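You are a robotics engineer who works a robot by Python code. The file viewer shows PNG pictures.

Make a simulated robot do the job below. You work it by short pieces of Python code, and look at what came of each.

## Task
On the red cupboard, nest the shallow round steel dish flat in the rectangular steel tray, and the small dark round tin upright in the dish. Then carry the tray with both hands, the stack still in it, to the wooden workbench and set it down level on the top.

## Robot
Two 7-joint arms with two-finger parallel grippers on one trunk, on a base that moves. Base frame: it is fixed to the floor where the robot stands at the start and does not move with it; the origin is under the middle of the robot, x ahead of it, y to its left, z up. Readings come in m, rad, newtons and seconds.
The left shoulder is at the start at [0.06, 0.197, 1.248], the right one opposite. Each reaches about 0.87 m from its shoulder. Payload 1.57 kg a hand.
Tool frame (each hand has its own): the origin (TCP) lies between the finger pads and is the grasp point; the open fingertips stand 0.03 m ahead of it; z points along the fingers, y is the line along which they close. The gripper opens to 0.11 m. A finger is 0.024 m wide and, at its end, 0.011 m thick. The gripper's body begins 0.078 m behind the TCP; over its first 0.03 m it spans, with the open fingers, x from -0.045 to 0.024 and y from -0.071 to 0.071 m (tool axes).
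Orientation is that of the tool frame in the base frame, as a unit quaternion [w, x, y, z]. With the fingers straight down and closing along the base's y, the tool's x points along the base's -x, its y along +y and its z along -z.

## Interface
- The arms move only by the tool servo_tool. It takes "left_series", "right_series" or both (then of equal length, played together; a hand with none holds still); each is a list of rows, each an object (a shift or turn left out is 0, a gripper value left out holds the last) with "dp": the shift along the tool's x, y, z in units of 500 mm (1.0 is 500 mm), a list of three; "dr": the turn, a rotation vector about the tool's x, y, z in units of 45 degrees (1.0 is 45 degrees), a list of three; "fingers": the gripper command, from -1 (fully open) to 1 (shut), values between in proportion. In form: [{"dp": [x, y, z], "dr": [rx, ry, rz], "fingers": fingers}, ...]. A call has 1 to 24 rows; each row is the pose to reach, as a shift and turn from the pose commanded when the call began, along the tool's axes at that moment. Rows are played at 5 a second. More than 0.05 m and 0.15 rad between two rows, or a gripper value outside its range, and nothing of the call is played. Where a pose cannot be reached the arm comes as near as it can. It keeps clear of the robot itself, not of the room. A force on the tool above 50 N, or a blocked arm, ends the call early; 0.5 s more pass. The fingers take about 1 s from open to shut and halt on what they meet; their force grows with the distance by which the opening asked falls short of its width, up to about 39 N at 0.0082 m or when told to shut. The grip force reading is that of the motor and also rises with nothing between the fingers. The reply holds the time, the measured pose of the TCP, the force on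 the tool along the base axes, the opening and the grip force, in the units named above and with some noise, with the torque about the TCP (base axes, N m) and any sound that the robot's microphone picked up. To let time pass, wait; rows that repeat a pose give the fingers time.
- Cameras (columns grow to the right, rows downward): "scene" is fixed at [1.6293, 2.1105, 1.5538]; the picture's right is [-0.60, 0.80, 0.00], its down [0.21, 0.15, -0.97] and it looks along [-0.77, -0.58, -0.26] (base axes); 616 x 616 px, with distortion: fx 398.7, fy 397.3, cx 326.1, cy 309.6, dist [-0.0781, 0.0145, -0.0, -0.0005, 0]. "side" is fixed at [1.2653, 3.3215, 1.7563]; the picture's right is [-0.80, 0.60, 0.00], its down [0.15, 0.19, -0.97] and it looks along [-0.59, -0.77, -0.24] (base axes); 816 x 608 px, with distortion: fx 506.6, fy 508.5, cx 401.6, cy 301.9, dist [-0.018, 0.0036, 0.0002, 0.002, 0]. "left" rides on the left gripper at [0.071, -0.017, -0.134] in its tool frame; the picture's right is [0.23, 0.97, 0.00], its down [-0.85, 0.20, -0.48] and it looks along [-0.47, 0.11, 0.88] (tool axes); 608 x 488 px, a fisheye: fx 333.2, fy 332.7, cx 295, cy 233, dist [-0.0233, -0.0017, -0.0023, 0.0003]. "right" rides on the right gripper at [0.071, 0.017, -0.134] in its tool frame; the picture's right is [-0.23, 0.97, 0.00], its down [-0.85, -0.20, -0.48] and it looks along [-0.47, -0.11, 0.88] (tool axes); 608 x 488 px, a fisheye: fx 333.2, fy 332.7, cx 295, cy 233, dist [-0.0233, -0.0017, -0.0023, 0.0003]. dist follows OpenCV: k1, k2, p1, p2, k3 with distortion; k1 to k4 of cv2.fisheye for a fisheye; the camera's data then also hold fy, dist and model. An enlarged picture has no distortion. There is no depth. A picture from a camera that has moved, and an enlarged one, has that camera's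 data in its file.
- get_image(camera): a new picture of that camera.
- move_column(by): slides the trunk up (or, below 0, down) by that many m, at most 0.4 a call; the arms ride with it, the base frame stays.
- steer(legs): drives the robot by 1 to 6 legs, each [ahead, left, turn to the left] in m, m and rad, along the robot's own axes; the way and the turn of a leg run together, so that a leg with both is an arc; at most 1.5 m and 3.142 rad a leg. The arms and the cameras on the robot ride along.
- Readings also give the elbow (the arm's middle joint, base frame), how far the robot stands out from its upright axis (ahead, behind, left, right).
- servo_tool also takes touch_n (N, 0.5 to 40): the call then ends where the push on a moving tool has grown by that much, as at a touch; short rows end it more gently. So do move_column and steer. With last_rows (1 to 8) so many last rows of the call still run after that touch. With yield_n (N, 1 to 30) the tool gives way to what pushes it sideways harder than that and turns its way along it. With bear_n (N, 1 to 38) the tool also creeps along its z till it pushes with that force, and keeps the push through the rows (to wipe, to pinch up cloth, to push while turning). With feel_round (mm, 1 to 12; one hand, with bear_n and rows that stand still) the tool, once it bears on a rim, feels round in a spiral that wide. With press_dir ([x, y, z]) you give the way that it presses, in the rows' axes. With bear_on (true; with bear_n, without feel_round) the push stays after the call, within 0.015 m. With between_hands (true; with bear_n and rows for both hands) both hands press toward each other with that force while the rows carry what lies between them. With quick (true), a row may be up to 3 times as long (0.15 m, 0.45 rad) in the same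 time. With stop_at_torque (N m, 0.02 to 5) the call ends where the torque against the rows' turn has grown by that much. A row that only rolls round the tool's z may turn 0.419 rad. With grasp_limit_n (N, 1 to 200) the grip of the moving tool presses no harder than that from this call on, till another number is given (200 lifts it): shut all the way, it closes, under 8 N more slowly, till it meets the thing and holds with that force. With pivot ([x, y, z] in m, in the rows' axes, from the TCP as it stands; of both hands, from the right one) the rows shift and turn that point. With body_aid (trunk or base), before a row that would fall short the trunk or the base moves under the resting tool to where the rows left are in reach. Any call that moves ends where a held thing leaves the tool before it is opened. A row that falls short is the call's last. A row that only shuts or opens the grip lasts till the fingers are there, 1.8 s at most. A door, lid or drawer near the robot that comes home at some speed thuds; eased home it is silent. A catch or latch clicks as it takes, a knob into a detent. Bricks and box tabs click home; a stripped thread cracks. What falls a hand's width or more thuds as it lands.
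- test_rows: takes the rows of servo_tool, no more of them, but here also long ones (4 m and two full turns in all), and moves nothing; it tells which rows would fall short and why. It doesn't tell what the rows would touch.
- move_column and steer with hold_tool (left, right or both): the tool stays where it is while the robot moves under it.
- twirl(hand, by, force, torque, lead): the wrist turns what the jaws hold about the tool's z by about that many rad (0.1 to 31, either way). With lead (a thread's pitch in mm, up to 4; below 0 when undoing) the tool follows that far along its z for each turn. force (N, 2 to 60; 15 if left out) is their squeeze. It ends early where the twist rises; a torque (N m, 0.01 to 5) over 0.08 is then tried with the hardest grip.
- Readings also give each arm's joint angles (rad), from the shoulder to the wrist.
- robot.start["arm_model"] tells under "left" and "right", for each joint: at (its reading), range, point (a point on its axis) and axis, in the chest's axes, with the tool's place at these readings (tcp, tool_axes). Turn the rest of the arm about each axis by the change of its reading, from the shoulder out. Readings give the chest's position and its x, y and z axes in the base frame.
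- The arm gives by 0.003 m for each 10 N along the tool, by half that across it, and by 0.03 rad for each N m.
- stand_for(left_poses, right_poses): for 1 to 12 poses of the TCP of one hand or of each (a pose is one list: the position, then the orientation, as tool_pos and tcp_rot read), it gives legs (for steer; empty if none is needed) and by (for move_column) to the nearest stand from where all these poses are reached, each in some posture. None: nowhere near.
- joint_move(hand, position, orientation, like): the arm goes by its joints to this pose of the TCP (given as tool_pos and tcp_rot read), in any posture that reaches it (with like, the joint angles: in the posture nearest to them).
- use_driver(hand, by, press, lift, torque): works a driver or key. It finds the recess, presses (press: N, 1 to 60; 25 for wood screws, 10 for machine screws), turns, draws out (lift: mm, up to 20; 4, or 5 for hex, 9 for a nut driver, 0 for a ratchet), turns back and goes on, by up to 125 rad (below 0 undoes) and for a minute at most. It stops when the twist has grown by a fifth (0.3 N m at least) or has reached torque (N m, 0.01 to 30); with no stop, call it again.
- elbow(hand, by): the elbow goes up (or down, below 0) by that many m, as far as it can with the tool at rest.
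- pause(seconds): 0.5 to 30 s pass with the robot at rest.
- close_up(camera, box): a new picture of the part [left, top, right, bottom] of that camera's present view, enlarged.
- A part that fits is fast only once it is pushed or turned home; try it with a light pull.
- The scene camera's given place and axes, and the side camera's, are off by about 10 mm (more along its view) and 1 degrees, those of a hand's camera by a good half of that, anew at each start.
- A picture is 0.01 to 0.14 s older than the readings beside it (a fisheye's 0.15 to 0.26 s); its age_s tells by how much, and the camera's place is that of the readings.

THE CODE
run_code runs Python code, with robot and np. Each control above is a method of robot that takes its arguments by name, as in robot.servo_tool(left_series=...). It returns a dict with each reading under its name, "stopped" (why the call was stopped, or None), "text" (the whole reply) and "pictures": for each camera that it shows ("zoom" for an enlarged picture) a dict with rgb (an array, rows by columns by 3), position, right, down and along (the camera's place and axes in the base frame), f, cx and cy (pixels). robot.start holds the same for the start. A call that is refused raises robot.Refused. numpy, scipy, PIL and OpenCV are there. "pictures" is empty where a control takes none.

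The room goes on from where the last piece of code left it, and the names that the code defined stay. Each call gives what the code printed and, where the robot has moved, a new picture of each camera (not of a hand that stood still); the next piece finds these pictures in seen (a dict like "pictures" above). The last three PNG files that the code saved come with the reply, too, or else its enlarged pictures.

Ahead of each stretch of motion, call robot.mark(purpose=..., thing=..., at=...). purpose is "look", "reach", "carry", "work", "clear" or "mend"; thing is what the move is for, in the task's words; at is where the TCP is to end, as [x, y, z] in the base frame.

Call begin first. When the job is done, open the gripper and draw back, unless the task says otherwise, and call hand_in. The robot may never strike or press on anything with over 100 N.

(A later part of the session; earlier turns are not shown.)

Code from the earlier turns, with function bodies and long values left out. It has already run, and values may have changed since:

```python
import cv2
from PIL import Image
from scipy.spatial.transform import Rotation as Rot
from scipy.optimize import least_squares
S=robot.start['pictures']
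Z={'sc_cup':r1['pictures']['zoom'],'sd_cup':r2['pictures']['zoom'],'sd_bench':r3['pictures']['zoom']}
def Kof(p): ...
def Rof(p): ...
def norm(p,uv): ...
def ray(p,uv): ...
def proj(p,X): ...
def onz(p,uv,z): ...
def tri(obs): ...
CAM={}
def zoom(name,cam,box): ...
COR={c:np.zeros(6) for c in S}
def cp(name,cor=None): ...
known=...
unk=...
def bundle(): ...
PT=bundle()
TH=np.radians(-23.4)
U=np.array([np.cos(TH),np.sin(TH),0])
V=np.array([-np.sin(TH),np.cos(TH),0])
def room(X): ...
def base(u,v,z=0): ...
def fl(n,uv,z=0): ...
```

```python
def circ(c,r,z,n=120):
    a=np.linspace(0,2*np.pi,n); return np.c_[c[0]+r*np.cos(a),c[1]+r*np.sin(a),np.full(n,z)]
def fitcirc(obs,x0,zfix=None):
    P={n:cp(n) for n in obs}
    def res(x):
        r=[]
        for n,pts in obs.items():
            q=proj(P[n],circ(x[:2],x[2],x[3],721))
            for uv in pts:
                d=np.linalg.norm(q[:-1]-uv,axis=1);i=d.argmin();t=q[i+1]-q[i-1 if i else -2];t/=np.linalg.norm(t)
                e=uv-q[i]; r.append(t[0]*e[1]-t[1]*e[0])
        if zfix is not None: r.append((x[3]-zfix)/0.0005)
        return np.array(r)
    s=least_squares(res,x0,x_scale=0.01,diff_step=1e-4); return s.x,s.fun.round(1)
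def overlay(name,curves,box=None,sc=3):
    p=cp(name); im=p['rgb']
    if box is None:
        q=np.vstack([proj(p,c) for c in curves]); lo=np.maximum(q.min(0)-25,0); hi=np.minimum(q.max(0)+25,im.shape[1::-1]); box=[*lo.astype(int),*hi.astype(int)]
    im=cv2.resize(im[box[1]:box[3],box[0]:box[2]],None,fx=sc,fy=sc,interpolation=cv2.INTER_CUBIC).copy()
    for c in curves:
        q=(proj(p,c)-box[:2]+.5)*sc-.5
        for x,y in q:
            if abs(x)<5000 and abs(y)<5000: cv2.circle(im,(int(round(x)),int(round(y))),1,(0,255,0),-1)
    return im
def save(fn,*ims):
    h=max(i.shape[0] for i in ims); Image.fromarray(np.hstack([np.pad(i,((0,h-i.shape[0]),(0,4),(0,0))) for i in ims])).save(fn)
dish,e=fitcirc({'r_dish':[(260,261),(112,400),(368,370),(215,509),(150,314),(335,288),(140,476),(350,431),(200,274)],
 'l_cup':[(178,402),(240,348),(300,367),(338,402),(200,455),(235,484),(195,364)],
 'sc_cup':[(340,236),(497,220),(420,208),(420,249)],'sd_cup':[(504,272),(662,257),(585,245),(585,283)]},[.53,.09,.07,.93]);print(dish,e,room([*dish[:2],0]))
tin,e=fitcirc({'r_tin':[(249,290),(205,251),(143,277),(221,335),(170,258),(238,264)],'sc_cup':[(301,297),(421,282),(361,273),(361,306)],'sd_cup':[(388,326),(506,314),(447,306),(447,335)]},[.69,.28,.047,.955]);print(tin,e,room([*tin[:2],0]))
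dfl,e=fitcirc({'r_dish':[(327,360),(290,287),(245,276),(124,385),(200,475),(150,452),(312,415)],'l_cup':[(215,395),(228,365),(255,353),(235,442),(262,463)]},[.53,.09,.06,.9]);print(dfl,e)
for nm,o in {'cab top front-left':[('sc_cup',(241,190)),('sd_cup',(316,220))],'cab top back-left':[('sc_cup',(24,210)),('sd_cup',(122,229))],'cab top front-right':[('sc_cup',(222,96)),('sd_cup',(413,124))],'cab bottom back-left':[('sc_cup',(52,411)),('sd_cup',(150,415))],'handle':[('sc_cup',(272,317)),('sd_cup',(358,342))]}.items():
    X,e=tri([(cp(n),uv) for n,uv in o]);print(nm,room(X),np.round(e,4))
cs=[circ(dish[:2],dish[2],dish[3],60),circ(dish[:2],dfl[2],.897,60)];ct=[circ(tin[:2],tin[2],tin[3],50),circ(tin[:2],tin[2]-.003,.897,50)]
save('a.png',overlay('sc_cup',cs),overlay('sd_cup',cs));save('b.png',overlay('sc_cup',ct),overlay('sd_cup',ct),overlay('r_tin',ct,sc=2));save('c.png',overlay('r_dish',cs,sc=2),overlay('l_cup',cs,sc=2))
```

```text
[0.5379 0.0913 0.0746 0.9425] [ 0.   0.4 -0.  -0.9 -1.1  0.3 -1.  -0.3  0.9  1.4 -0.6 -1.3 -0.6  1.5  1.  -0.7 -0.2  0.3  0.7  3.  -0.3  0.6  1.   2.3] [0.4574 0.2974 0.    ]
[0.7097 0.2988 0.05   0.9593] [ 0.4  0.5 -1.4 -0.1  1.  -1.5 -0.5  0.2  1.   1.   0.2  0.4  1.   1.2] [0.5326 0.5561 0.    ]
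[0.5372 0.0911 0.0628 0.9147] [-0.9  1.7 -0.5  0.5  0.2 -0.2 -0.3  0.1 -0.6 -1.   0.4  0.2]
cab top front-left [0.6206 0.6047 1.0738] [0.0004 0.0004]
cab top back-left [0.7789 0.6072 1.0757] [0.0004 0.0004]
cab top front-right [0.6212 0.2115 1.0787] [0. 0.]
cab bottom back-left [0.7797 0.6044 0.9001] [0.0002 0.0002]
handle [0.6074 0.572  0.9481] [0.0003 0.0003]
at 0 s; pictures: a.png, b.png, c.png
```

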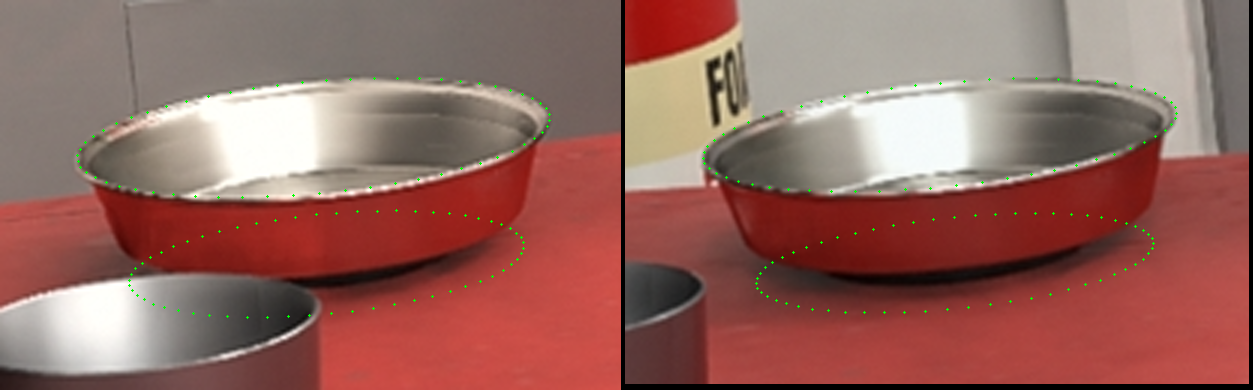

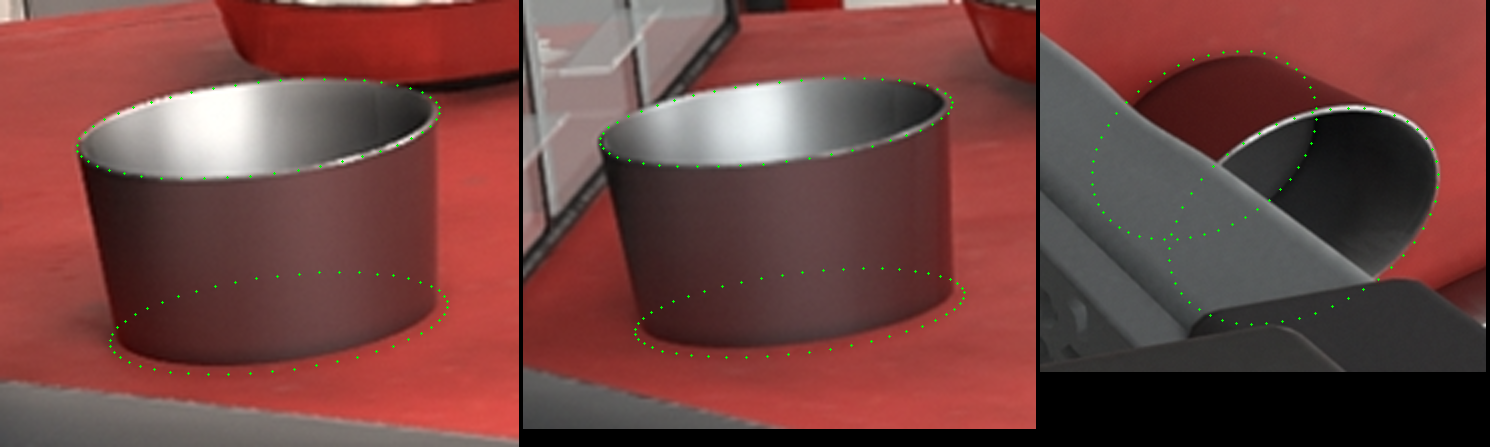

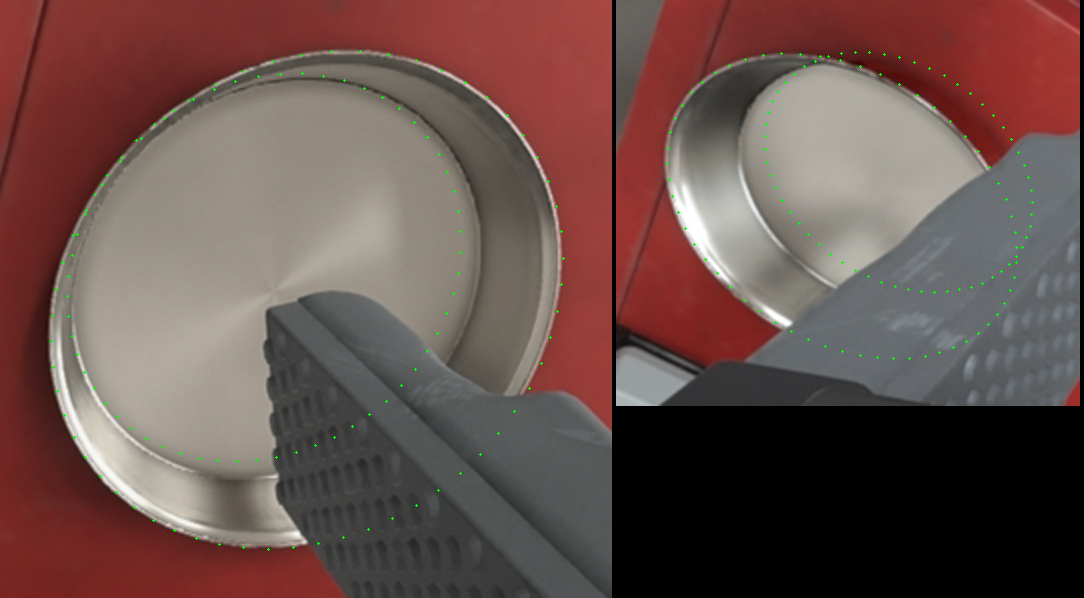

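```python
print('rear-left hub',tri([(cp('sc_base'),(394,378)),(cp('sd_base'),(520,376))]))
for z in (.06,.065,.07): print(z,onz(cp('sc_base'),[(176,498),(394,378),(203,485),(414,370),(112,490),(145,510)],z))
print('FR',onz(cp('sd_base'),[(98,365),(178,360),(155,375)],.065))
print('FL from left cam',onz(cp('l_cup'),[(530,172),(556,179),(535,111),(564,117)],.065))
print('handle',room(tri([(cp('sd_base'),(64,215)),(cp('l_cup'),(578,332))])[0]))
print('post',base(-.3975,.0343),base(-.288,-.016))
zoom('sd_top','side',[205,140,365,330]);zoom('sc_top','scene',[160,150,320,330]);zoom('r_base','right',[200,0,380,100]);
```

```text
rear-left hub (array([-0.2285,  0.2403,  0.0696]), [0.0023469670863225387, 0.0023469670863223904])
0.06 [[ 0.219   0.2272  0.06  ]
 [-0.2369  0.2314  0.06  ]
 [ 0.1718  0.2315  0.06  ]
 [-0.2777  0.239   0.06  ]
 [ 0.2659  0.1358  0.06  ]
 [ 0.2671  0.2163  0.06  ]]
0.065 [[ 0.2237  0.2335  0.065 ]
 [-0.2307  0.2377  0.065 ]
 [ 0.1767  0.2378  0.065 ]
 [-0.2713  0.2453  0.065 ]
 [ 0.2705  0.1424  0.065 ]
 [ 0.2717  0.2226  0.065 ]]
0.07 [[ 0.2285  0.2398  0.07  ]
 [-0.2244  0.244   0.07  ]
 [ 0.1815  0.2441  0.07  ]
 [-0.2649  0.2515  0.07  ]
 [ 0.275   0.149   0.07  ]
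 [ 0.2762  0.229   0.07  ]]
FR [[ 0.2885 -0.2164  0.065 ]
 [ 0.1796 -0.1565  0.065 ]
 [ 0.2273 -0.1261  0.065 ]]
FL from left cam [[0.2843 0.1773 0.065 ]
 [0.2847 0.2361 0.065 ]
 [0.1717 0.1701 0.065 ]
 [0.1684 0.232  0.065 ]]
handle [0.2991 0.5115 0.5612]
post [-0.3512  0.1893  0.    ] [-0.2707  0.0997  0.    ]
at 0 s; pictures: 017_zoom.png, 018_zoom.png, 019_zoom.png
```

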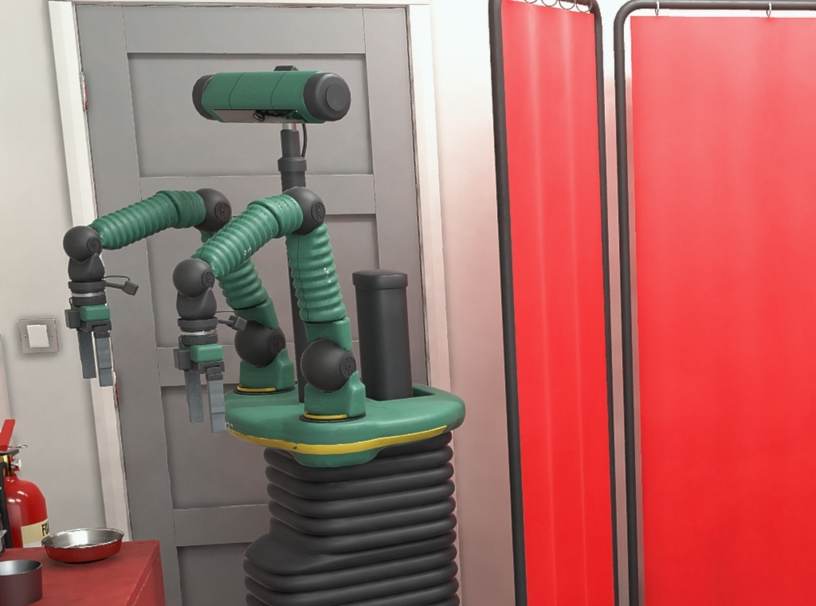

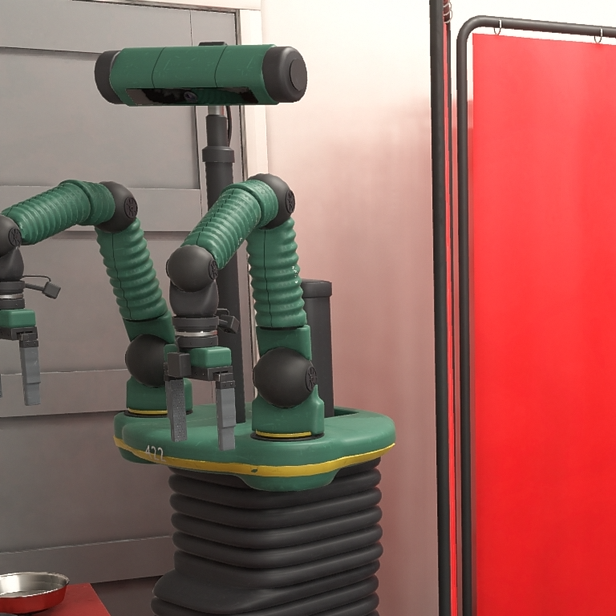

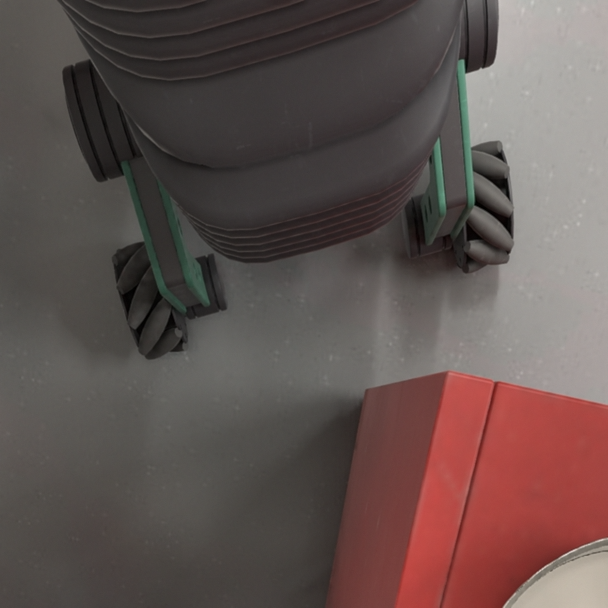

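```python
AM=robot.start['arm_model']
def fk(hand,q,full=False):
    m=AM[hand];R=np.eye(3);t=np.zeros(3);pts=[]
    for i in range(7):
        p=np.array(m['point'][i]);a=np.array(m['axis'][i]);a=a/np.linalg.norm(a)
        pts.append(R@p+t)
        Ri=Rot.from_rotvec(a*(q[i]-m['at'][i])).as_matrix()
        t=R@(p-Ri@p)+t;R=R@Ri
    o=(R@np.array(m['tcp'])+t,R@np.array(m['tool_axes']).T)
    return o+(np.array(pts),) if full else o
def ik(hand,p,R,st,zc=1.2475,q0=None):
    Rz=Rot.from_euler('z',st[2]).as_matrix();pl=Rz.T@(np.array(p)-[st[0],st[1],zc]);Rl=Rz.T@R
    rg=np.array(AM[hand]['range']);q0=np.array(AM[hand]['at'] if q0 is None else q0)
    def res(q):
        a,b=fk(hand,q);return np.r_[a-pl,0.3*Rot.from_matrix(Rl.T@b).as_rotvec(),0.002*(q-q0)]
    s=least_squares(res,q0,bounds=(rg[:,0],rg[:,1]));return s.x,np.linalg.norm(s.fun[:6])
R0=np.diag([-1.,1,-1])
def ori(yaw,out=0,fwd=0):
    # yaw about z; out: the wrist leans toward tool +y; fwd: the wrist leans back toward tool +x
    return Rot.from_euler('z',yaw,degrees=True).as_matrix()@Rot.from_euler('x',-out,degrees=True).as_matrix()@Rot.from_euler('y',-fwd,degrees=True).as_matrix()@R0
print(ori(0,20,0)[:,2],ori(0,0,20)[:,2])
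for j4 in (0.04,.3,.6,.9,1.2):
    q=np.array(AM['right']['at']);q[3]=j4;P=fk('right',q,True)[2];print(j4,np.linalg.norm(P[5]-P[1]))
TC=np.mean([PT['tray'+k] for k in 'ABCD'],0);eL=(PT['trayA']+PT['trayB'])/2;eR=(PT['trayC']+PT['trayD'])/2
L=(eL-eR);L[2]=0;L/=np.linalg.norm(L);yaw=np.degrees(np.arctan2(L[1],L[0]))-90;print(TC,yaw)
for h in (10,17,23.4,30):
  hr=np.radians(h);u0=.336-.04-(.288*np.cos(hr)+.238*np.sin(hr));v0=min(.76,1.12-.05-(.288*np.sin(hr)+.238*np.cos(hr)))
  st=[*base(u0,v0)[:2],hr+TH];print('h',h,u0,v0,np.array(st))
  for nm,hand,p,R in [('dish','right',np.r_[dish[:2],.95]+.077*L,ori(yaw,20)),('dishpl','right',np.r_[TC[:2],.95]+.077*L,ori(yaw,20)),('tin','right',np.r_[tin[:2],.96]+.05*L,ori(yaw,5)),('tinpl','right',np.r_[TC[:2],.975]+.05*L,ori(yaw,5)),('tinpl15','right',np.r_[TC[:2],.975]+.05*L,ori(yaw,5,15)),('trayR0','right',eR,ori(yaw)),('trayR15','right',eR,ori(yaw,0,15)),('trayR25','right',eR,ori(yaw,0,25)),('trayL0','left',eL,ori(yaw)),('trayL15','left',eL,ori(yaw,0,15))]:
    q,e=ik(hand,p,R,st);print('  ',nm,q.round(2),round(e,4))
```

```text
[ 0.     -0.342  -0.9397] [ 0.342   0.     -0.9397]
0.04 0.6213410288413614
0.3 0.6236911073070239
0.6 0.6133301163836942
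0.9 0.589195108076806
1.2 0.5518281097733715
[0.8523 0.5051 0.9282] 23.557611022089986
h 10 -0.02895289915224525 0.76 [ 0.2753  0.709  -0.2339]
   dish [ 0.41  0.7  -0.34  2.25 -0.8  -0.16 -0.46] 0.0001
   dishpl [-0.58  1.04 -0.08  1.35 -0.4   0.76  0.18] 0.0
   tin [ 0.2   0.75  0.12  1.89 -0.33  0.48 -0.47] 0.0
   tinpl [-0.31  1.    0.08  1.26 -0.2   0.87 -0.16] 0.0
   tinpl15 [-0.21  0.87  0.15  1.59 -0.26  0.43 -0.14] 0.0
   trayR0 [-0.05  1.57  0.03  0.24 -0.03  1.32 -0.58] 0.0048
   trayR15 [ 0.12  1.24  0.24  0.98 -0.09  0.73 -0.65] 0.0
   trayR25 [ 0.29  1.2   0.43  1.2  -0.18  0.47 -0.69] 0.0
   trayL0 [-0.46  1.01 -0.2   1.46  0.26  0.7   0.8 ] 0.0
   trayL15 [-0.76  1.01 -0.45  1.62  0.3   0.48  0.91] 0.0001
h 17 -0.0490002354413655 0.7581964171206494 [ 0.2561  0.7153 -0.1117]
   dish [ 0.57  0.7  -0.33  2.23 -0.85 -0.16 -0.45] 0.0001
   dishpl [-0.46  1.01 -0.11  1.39 -0.38  0.73  0.17] 0.0
   tin [ 0.34  0.74  0.11  1.9  -0.31  0.47 -0.51] 0.0
   tinpl [-0.19  0.98  0.06  1.3  -0.18  0.84 -0.19] 0.0
   tinpl15 [-0.08  0.85  0.14  1.63 -0.24  0.41 -0.17] 0.0
   trayR0 [ 0.08  1.56  0.03  0.27 -0.03  1.31 -0.6 ] 0.0017
   trayR15 [ 0.26  1.23  0.23  1.01 -0.07  0.72 -0.67] 0.0
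   trayR25 [ 0.43  1.2   0.43  1.22 -0.16  0.47 -0.72] 0.0
   trayL0 [-0.52  1.13 -0.15  1.19  0.19  0.84  0.85] 0.0001
   trayL15 [-0.78  1.09 -0.39  1.39  0.19  0.59  0.99] 0.0001
h 23.4 -0.06283453016806428 0.7371958065843958 [0.2351 0.7015 0.    ]
   dish [ 0.63  0.7  -0.37  2.26 -0.84 -0.19 -0.44] 0.0001
   dishpl [-0.38  1.02 -0.13  1.39 -0.36  0.74  0.16] 0.0
   tin [ 0.42  0.73  0.09  1.91 -0.28  0.45 -0.51] 0.0
   tinpl [-0.1   0.98  0.04  1.3  -0.16  0.84 -0.18] 0.0
   tinpl15 [ 0.    0.85  0.12  1.63 -0.22  0.4  -0.17] 0.0
   trayR0 [ 0.19  1.51  0.03  0.37 -0.03  1.26 -0.59] 0.0004
   trayR15 [ 0.35  1.21  0.22  1.04 -0.06  0.7  -0.66] 0.0
   trayR25 [ 0.53  1.18  0.42  1.24 -0.16  0.45 -0.7 ] 0.0001
   trayL0 [-0.55  1.25 -0.11  0.92  0.13  0.98  0.85] 0.0001
   trayL15 [-0.78  1.16 -0.32  1.2   0.11  0.68  0.99] 0.0001
h 30 -0.07241531628991826 0.7198859538993037 [0.2194 0.6894 0.1152]
   dish [ 0.72  0.7  -0.41  2.29 -0.84 -0.22 -0.44] 0.0001
   dishpl [-0.29  1.01 -0.15  1.42 -0.33  0.72  0.16] 0.0
   tin [ 0.51  0.72  0.07  1.95 -0.27  0.43 -0.52] 0.0
   tinpl [-0.01  0.96  0.02  1.34 -0.14  0.82 -0.19] 0.0
   tinpl15 [ 0.1   0.83  0.11  1.66 -0.2   0.38 -0.17] 0.0
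   trayR0 [ 0.3   1.42  0.03  0.56 -0.04  1.17 -0.58] 0.0002
   trayR15 [ 0.47  1.19  0.21  1.1  -0.05  0.67 -0.66] 0.0
   trayR25 [ 0.65  1.16  0.42  1.29 -0.16  0.42 -0.69] 0.0001
   trayL0 [-0.59  1.44 -0.07  0.52  0.07  1.19  0.85] 0.0003
   trayL15 [-0.78  1.25 -0.26  0.98  0.04  0.79  0.99] 0.0001
at 0 s; pictures: none, as the robot has not moved
```

```python
from scipy.optimize import minimize
from scipy.spatial import cKDTree
def rect(x0,x1,y0,y1,d=.01):
    xs=np.arange(x0,x1+1e-9,d);ys=np.arange(y0,y1+1e-9,d)
    return np.vstack([np.c_[xs,np.full(len(xs),y0)],np.c_[xs,np.full(len(xs),y1)],np.c_[np.full(len(ys),x0),ys],np.c_[np.full(len(ys),x1),ys],[[x1,y1]]])
wheels=np.vstack([rect(.168,.288,.125,.24)*[a,b] for a in(1,-1) for b in(1,-1)])
aa=np.linspace(np.pi/2,3*np.pi/2,30)
trunk=np.vstack([rect(-.27,.22,-.15,.15),np.c_[-.15+.18*np.cos(aa),.19*np.sin(aa)],rect(-.1,.15,-.305,.305)])
def seg(a,b,n=30): return np.linspace(a,b,n)
OB={'cup':(rect(.336,.784,.184,.925),0,'wt'),'handle':(seg((.295,.5),(.295,.6)),0,'t'),'bin':(rect(-.097,.216,1.122,1.43),0,'wt'),
 'post':(seg((-.3975,.034),(-.70,-.63)),.02,'wt'),'foot':(seg((-.495,.078),(-.30,-.011)),.02,'w'),'cyl':(np.array([[-.335,1.338]]),.075,'wt'),'welder':(rect(-.785,-.448,1.155,1.67),0,'wt')}
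KD={k:cKDTree(v[0]) for k,v in OB.items()}
def legpath(s,leg,n=25):
    out=[]
    for t in np.linspace(0,1,n):
        w=leg[2]*t
        if abs(leg[2])<1e-6: d=np.array(leg[:2])*t
        else: d=np.array([[np.sin(w),np.cos(w)-1],[1-np.cos(w),np.sin(w)]])@np.array(leg[:2])/leg[2]
        c,sn=np.cos(s[2]),np.sin(s[2]); out.append([s[0]+c*d[0]-sn*d[1],s[1]+sn*d[0]+c*d[1],s[2]+w])
    return np.array(out)
def legto(s,g):
    w=g[2]-s[2];c,sn=np.cos(s[2]),np.sin(s[2]);d=np.array([[c,sn],[-sn,c]])@(np.array(g[:2])-s[:2])
    if abs(w)>1e-6: d=np.linalg.solve(np.array([[np.sin(w),np.cos(w)-1],[1-np.cos(w),np.sin(w)]])/w,d)
    return [float(d[0]),float(d[1]),float(w)]
def clear(path):
    o={}
    for k,(p,r,ws) in OB.items():
        B=np.vstack([wheels]*('w' in ws)+[trunk]*('t' in ws));m=9
        c,sn=np.cos(path[:,2:]),np.sin(path[:,2:])
        Q=np.stack([path[:,:1]+c*B[:,0]-sn*B[:,1],path[:,1:2]+sn*B[:,0]+c*B[:,1]],-1).reshape(-1,2)
        o[k]=round(float(KD[k].query(Q)[0].min()-r),3)
    return o
s0=np.array([0,0,-TH]);g=np.array([-.055,.745,np.radians(17)])
print('1 leg',legto(s0,g),clear(legpath(s0,legto(s0,g),60)))
best=[]
for u in np.arange(-.02,.05,.01):
  for v in (.2,.25,.3,.35):
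    for h in (-5,0,5,10,17):
        m=np.array([u,v,np.radians(h)]);p=np.vstack([legpath(s0,legto(s0,m),15),legpath(m,legto(m,g),20)]);c=clear(p);best.append((min(c.values()),u,v,h,c))
best.sort(key=lambda b:-b[0])
for b in best[:10]:print(b)
```

```text
1 leg [0.2057369839464394, 0.7185422006479112, -0.11170107212763702] {'cup': 0.014, 'handle': 0.088, 'bin': 0.042, 'post': 0.043, 'foot': -0.015, 'cyl': 0.269, 'welder': 0.255}
(-0.015, np.float64(-0.02), 0.2, 5, {'cup': 0.031, 'handle': 0.08, 'bin': 0.042, 'post': 0.036, 'foot': -0.015, 'cyl': 0.269, 'welder': 0.255})
(-0.015, np.float64(-0.02), 0.2, 10, {'cup': 0.028, 'handle': 0.082, 'bin': 0.042, 'post': 0.039, 'foot': -0.015, 'cyl': 0.269, 'welder': 0.255})
(-0.015, np.float64(-0.02), 0.2, 17, {'cup': 0.02, 'handle': 0.085, 'bin': 0.042, 'post': 0.043, 'foot': -0.015, 'cyl': 0.269, 'welder': 0.255})
(-0.015, np.float64(-0.02), 0.25, 5, {'cup': 0.032, 'handle': 0.08, 'bin': 0.042, 'post': 0.037, 'foot': -0.015, 'cyl': 0.269, 'welder': 0.255})
(-0.015, np.float64(-0.02), 0.25, 10, {'cup': 0.028, 'handle': 0.081, 'bin': 0.042, 'post': 0.04, 'foot': -0.015, 'cyl': 0.269, 'welder': 0.255})
(-0.015, np.float64(-0.02), 0.25, 17, {'cup': 0.016, 'handle': 0.084, 'bin': 0.042, 'post': 0.043, 'foot': -0.015, 'cyl': 0.269, 'welder': 0.255})
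(-0.015, np.float64(-0.02), 0.3, 0, {'cup': 0.035, 'handle': 0.079, 'bin': 0.042, 'post': 0.034, 'foot': -0.015, 'cyl': 0.269, 'welder': 0.255})
(-0.015, np.float64(-0.02), 0.3, 5, {'cup': 0.033, 'handle': 0.08, 'bin': 0.042, 'post': 0.037, 'foot': -0.015, 'cyl': 0.269, 'welder': 0.255})
(-0.015, np.float64(-0.02), 0.3, 10, {'cup': 0.029, 'handle': 0.081, 'bin': 0.042, 'post': 0.042, 'foot': -0.015, 'cyl': 0.269, 'welder': 0.255})
(-0.015, np.float64(-0.02), 0.3, 17, {'cup': 0.014, 'handle': 0.083, 'bin': 0.042, 'post': 0.043, 'foot': -0.015, 'cyl': 0.269, 'welder': 0.255})
at 0 s; pictures: none, as the robot has not moved
```

```python
wheels=np.vstack([rect(.168,.288,.172,.24)*[a,b] for a in(1,-1) for b in(1,-1)])
g=np.array([-.058,.74,np.radians(17)])
print('1 leg',legto(s0,g),clear(legpath(s0,legto(s0,g),60)))
best=[]
for u in np.arange(-.02,.05,.01):
  for v in (.15,.2,.25,.3,.35):
    for h in (-10,-5,0,5,10,17):
        m=np.array([u,v,np.radians(h)]);p=np.vstack([legpath(s0,legto(s0,m),20),legpath(m,legto(m,g),30)]);c=clear(p);best.append((min(c.values()),round(u,3),v,h,c))
best.sort(key=lambda b:-b[0])
for b in best[:14]:print(b)
zoom('sd_foot','side',[255,385,345,430]);zoom('sc_foot','scene',[225,380,305,440]);zoom('l_base','left',[130,0,300,80]);
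```

```text
1 leg [0.20119265174237963, 0.7148837284597542, -0.11170107212763702] {'cup': 0.016, 'handle': 0.091, 'bin': 0.047, 'post': 0.043, 'foot': 0.016, 'cyl': 0.273, 'welder': 0.256}
(0.016, np.float64(-0.02), 0.15, 17, {'cup': 0.023, 'handle': 0.088, 'bin': 0.047, 'post': 0.041, 'foot': 0.016, 'cyl': 0.273, 'welder': 0.256})
(0.016, np.float64(-0.02), 0.2, 17, {'cup': 0.02, 'handle': 0.087, 'bin': 0.047, 'post': 0.043, 'foot': 0.016, 'cyl': 0.273, 'welder': 0.256})
(0.016, np.float64(-0.02), 0.25, 17, {'cup': 0.018, 'handle': 0.086, 'bin': 0.047, 'post': 0.043, 'foot': 0.016, 'cyl': 0.273, 'welder': 0.256})
(0.016, np.float64(-0.02), 0.3, 10, {'cup': 0.03, 'handle': 0.083, 'bin': 0.047, 'post': 0.041, 'foot': 0.016, 'cyl': 0.273, 'welder': 0.256})
(0.016, np.float64(-0.02), 0.35, 10, {'cup': 0.03, 'handle': 0.083, 'bin': 0.047, 'post': 0.043, 'foot': 0.016, 'cyl': 0.273, 'welder': 0.256})
(0.016, np.float64(-0.01), 0.15, 10, {'cup': 0.022, 'handle': 0.082, 'bin': 0.047, 'post': 0.043, 'foot': 0.016, 'cyl': 0.273, 'welder': 0.256})
(0.016, np.float64(-0.01), 0.15, 17, {'cup': 0.016, 'handle': 0.086, 'bin': 0.047, 'post': 0.043, 'foot': 0.016, 'cyl': 0.273, 'welder': 0.256})
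(0.016, np.float64(-0.01), 0.2, 10, {'cup': 0.022, 'handle': 0.081, 'bin': 0.047, 'post': 0.043, 'foot': 0.016, 'cyl': 0.273, 'welder': 0.256})
(0.016, np.float64(-0.01), 0.25, 10, {'cup': 0.022, 'handle': 0.081, 'bin': 0.047, 'post': 0.043, 'foot': 0.016, 'cyl': 0.273, 'welder': 0.256})
(0.016, np.float64(-0.01), 0.3, 10, {'cup': 0.021, 'handle': 0.08, 'bin': 0.047, 'post': 0.043, 'foot': 0.016, 'cyl': 0.273, 'welder': 0.256})
(0.016, np.float64(-0.01), 0.35, 10, {'cup': 0.021, 'handle': 0.078, 'bin': 0.047, 'post': 0.043, 'foot': 0.016, 'cyl': 0.273, 'welder': 0.256})
(0.016, np.float64(0.0), 0.3, 5, {'cup': 0.023, 'handle': 0.075, 'bin': 0.047, 'post': 0.043, 'foot': 0.016, 'cyl': 0.273, 'welder': 0.256})
(0.016, np.float64(0.0), 0.35, 5, {'cup': 0.024, 'handle': 0.074, 'bin': 0.047, 'post': 0.043, 'foot': 0.016, 'cyl': 0.273, 'welder': 0.256})
(0.016, np.float64(0.01), 0.3, 5, {'cup': 0.016, 'handle': 0.072, 'bin': 0.047, 'post': 0.043, 'foot': 0.016, 'cyl': 0.273, 'welder': 0.256})
at 0 s; pictures: 020_zoom.png, 021_zoom.png, 022_zoom.png
```

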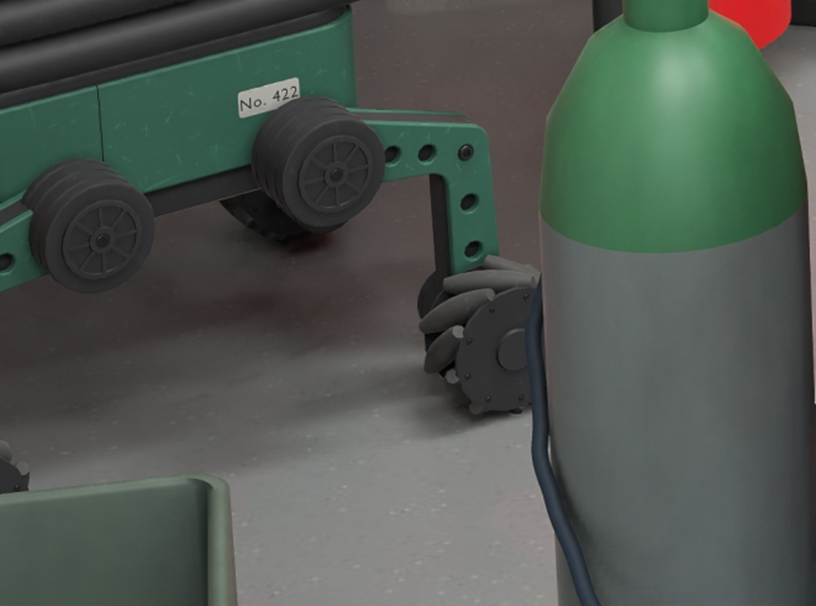

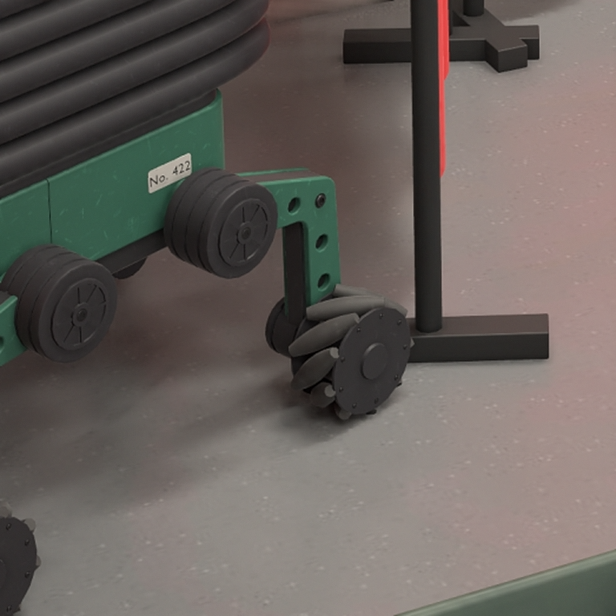

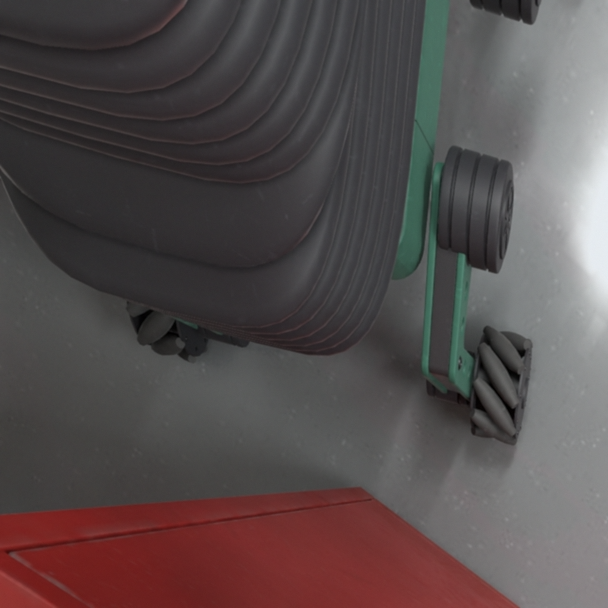

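```python
print(fl('sc_foot',[(549,357),(410,361)]),fl('sc_foot',[(549,314),(428,328),(344,29),(344,40)],.03))
best=[]
for u in np.arange(-.05,.0,.01):
  for v in (.15,.2,.25,.3,.35):
    for h in (0,5,10,14,17):
        m=np.array([u,v,np.radians(h)]);p=np.vstack([legpath(s0,legto(s0,m),20),legpath(m,legto(m,g),30)]);c=clear(p[p[:,1]>.04]);best.append((min(c.values()),round(u,3),v,h,c))
best.sort(key=lambda b:-b[0])
for b in best[:10]:print(b)
```

```text
[[-0.5036  0.0884  0.    ]
 [-0.3772  0.0314  0.    ]] [[-0.5173  0.0591  0.03  ]
 [-0.398   0.0289  0.03  ]
 [-0.5932 -0.7021  0.03  ]
 [-0.581  -0.6709  0.03  ]]
(0.029, np.float64(-0.04), 0.35, 17, {'cup': 0.029, 'handle': 0.091, 'bin': 0.047, 'post': 0.041, 'foot': 0.031, 'cyl': 0.273, 'welder': 0.256})
(0.028, np.float64(-0.03), 0.35, 14, {'cup': 0.029, 'handle': 0.087, 'bin': 0.047, 'post': 0.042, 'foot': 0.028, 'cyl': 0.273, 'welder': 0.256})
(0.026, np.float64(-0.03), 0.25, 17, {'cup': 0.026, 'handle': 0.089, 'bin': 0.047, 'post': 0.041, 'foot': 0.027, 'cyl': 0.273, 'welder': 0.256})
(0.025, np.float64(-0.04), 0.3, 17, {'cup': 0.032, 'handle': 0.092, 'bin': 0.047, 'post': 0.039, 'foot': 0.025, 'cyl': 0.273, 'welder': 0.256})
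(0.024, np.float64(-0.05), 0.35, 17, {'cup': 0.037, 'handle': 0.095, 'bin': 0.047, 'post': 0.038, 'foot': 0.024, 'cyl': 0.273, 'welder': 0.256})
(0.023, np.float64(-0.03), 0.2, 17, {'cup': 0.027, 'handle': 0.09, 'bin': 0.047, 'post': 0.038, 'foot': 0.023, 'cyl': 0.273, 'welder': 0.256})
(0.023, np.float64(-0.03), 0.3, 14, {'cup': 0.029, 'handle': 0.088, 'bin': 0.047, 'post': 0.041, 'foot': 0.023, 'cyl': 0.273, 'welder': 0.256})
(0.023, np.float64(-0.02), 0.15, 17, {'cup': 0.023, 'handle': 0.088, 'bin': 0.047, 'post': 0.041, 'foot': 0.03, 'cyl': 0.273, 'welder': 0.256})
(0.023, np.float64(-0.02), 0.25, 14, {'cup': 0.023, 'handle': 0.085, 'bin': 0.047, 'post': 0.043, 'foot': 0.025, 'cyl': 0.273, 'welder': 0.256})
(0.022, np.float64(-0.03), 0.3, 17, {'cup': 0.022, 'handle': 0.088, 'bin': 0.047, 'post': 0.043, 'foot': 0.033, 'cyl': 0.273, 'welder': 0.256})
at 0 s; pictures: none, as the robot has not moved
```

```python
m=np.array([-.04,.35,np.radians(17)])
legs=[legto(s0,m),legto(m,g)];print(legs)
robot.mark(purpose='reach',thing='shallow round steel dish',at=[float(x) for x in np.r_[dish[:2],.95]+.077*L])
last=robot.steer(legs=legs);print(last['text'])
print(room([*last['robot x, y, heading'][:2],0]),np.degrees(last['robot x, y, heading'][2]-TH))
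```

```text
[[0.08335797815944947, 0.3424624976991366, -0.11170107212763702], [0.0968114792345327, 0.3782215455105931, 0.0]]
clock: 5.0
left_tool_pos: [0.644, 1.0295, 1.2097]
left_tcp_rot: [-0.001, 0.056, 0.998, -0.001]
left_contact_force: [0.6, 0.7, -0.2]
left_torque: [-0.02, 0.01, -0.01]
left_grip_width: 0.11
left_gripper_force: 0.1
left_joint angles: [0.435, 0.04, -0.059, 1.974, 0.003, 1.127, -0.496]
left_elbow: [0.3707, 0.9213, 1.5556]
right_tool_pos: [0.6831, 0.6213, 1.2501]
right_tcp_rot: [-0.001, 0.055, 0.998, -0.001]
right_contact_force: [0.3, -0.7, 0.8]
right_torque: [0.01, 0.0, -0.05]
right_grip_width: 0.1102
right_gripper_force: 0.0
right_joint angles: [-0.389, 0.239, -0.009, 1.595, 0.002, 1.307, 0.379]
right_elbow: [0.3817, 0.5396, 1.5424]
trunk travel left (down, up): [-0.743, 0.247]
robot x, y, heading: [0.2445, 0.7108, -0.109]
stands out: [0.496, 0.33, 0.432, 0.308]
chest position: [0.2441, 0.713, 1.2472]
chest axes: [[0.9937, -0.112, -0.0017], [0.112, 0.9937, -0.0019], [0.0019, 0.0017, 1.0]]
[-0.0579  0.7494  0.    ] 17.154760033074027
at 5 s; pictures: scene, right, left, side
```

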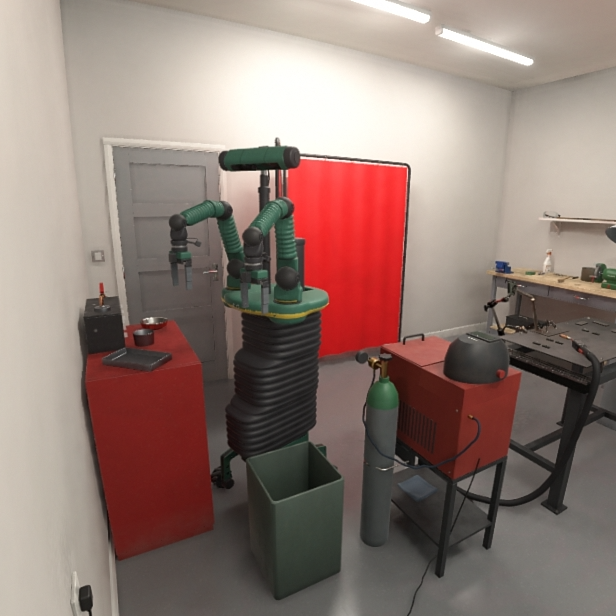

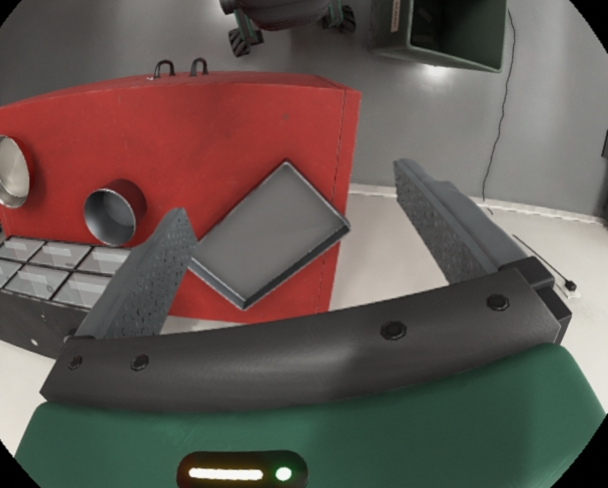

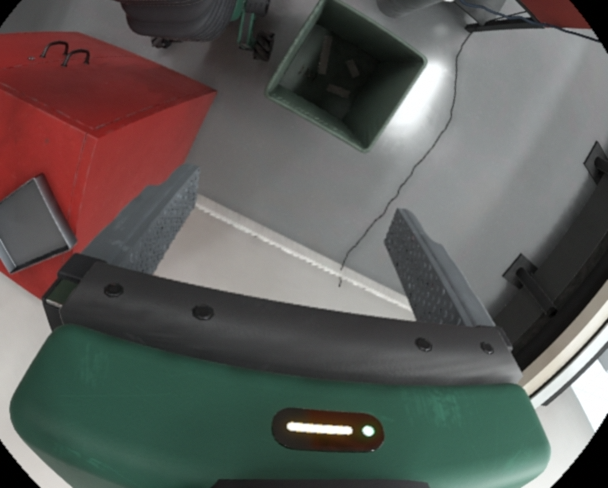

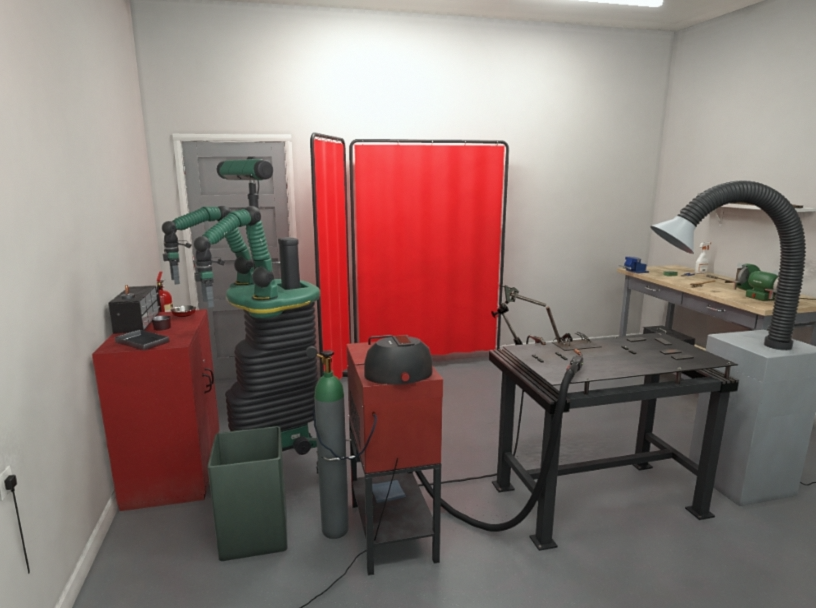

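```python
for c in seen: Z[c+'1']=seen[c];CAM[c+'1']=c
zoom('r1_tray','right',[175,135,365,325]);zoom('r1_tin','right',[0,110,190,300]);zoom('l1_tray','left',[0,125,160,285]);
```

```text
at 5 s; pictures: 025_zoom.png, 026_zoom.png, 027_zoom.png
```

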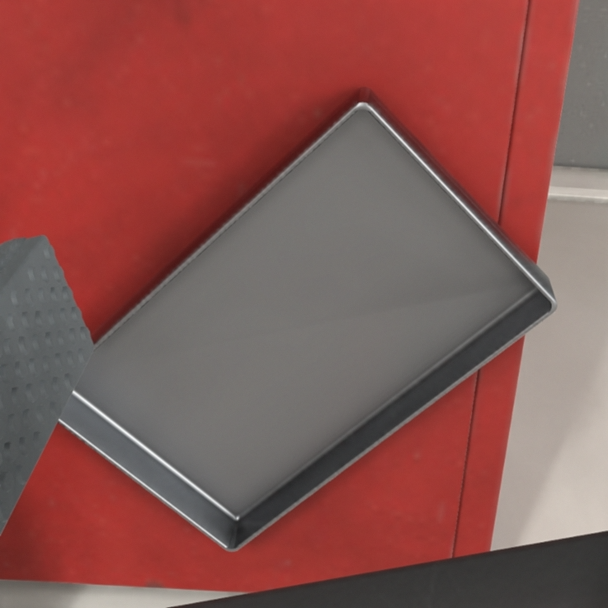

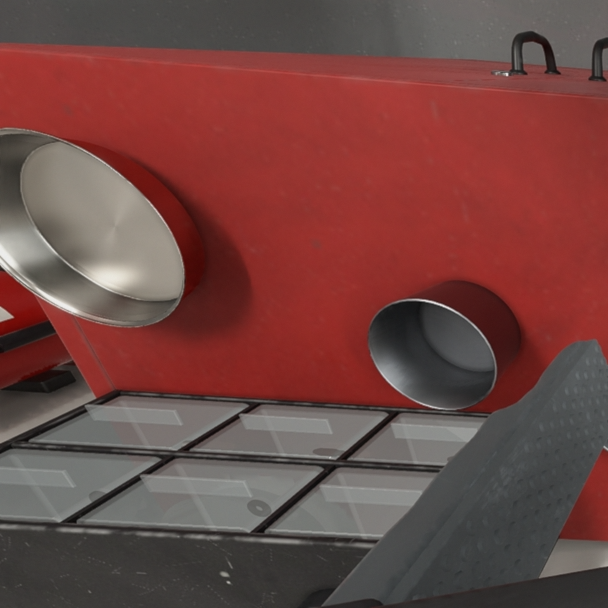

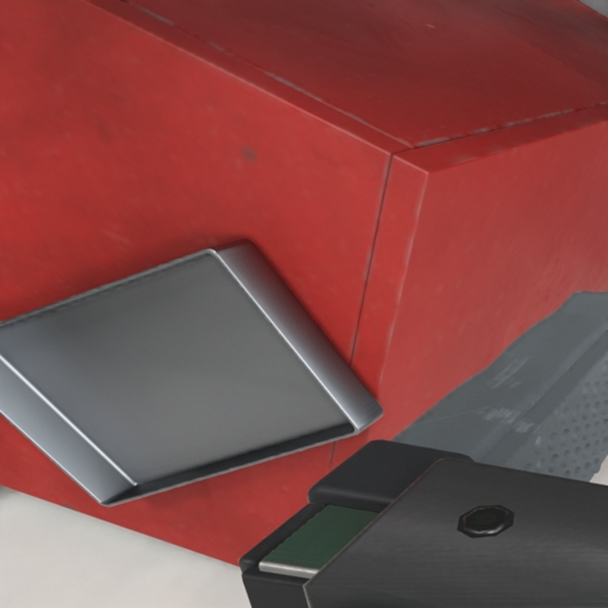

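```python
zoom('sc1_hands','scene',[160,200,280,320]);zoom('sd1_hands','side',[130,210,266,312]);
```

```text
at 5 s; pictures: 028_zoom.png, 029_zoom.png
```

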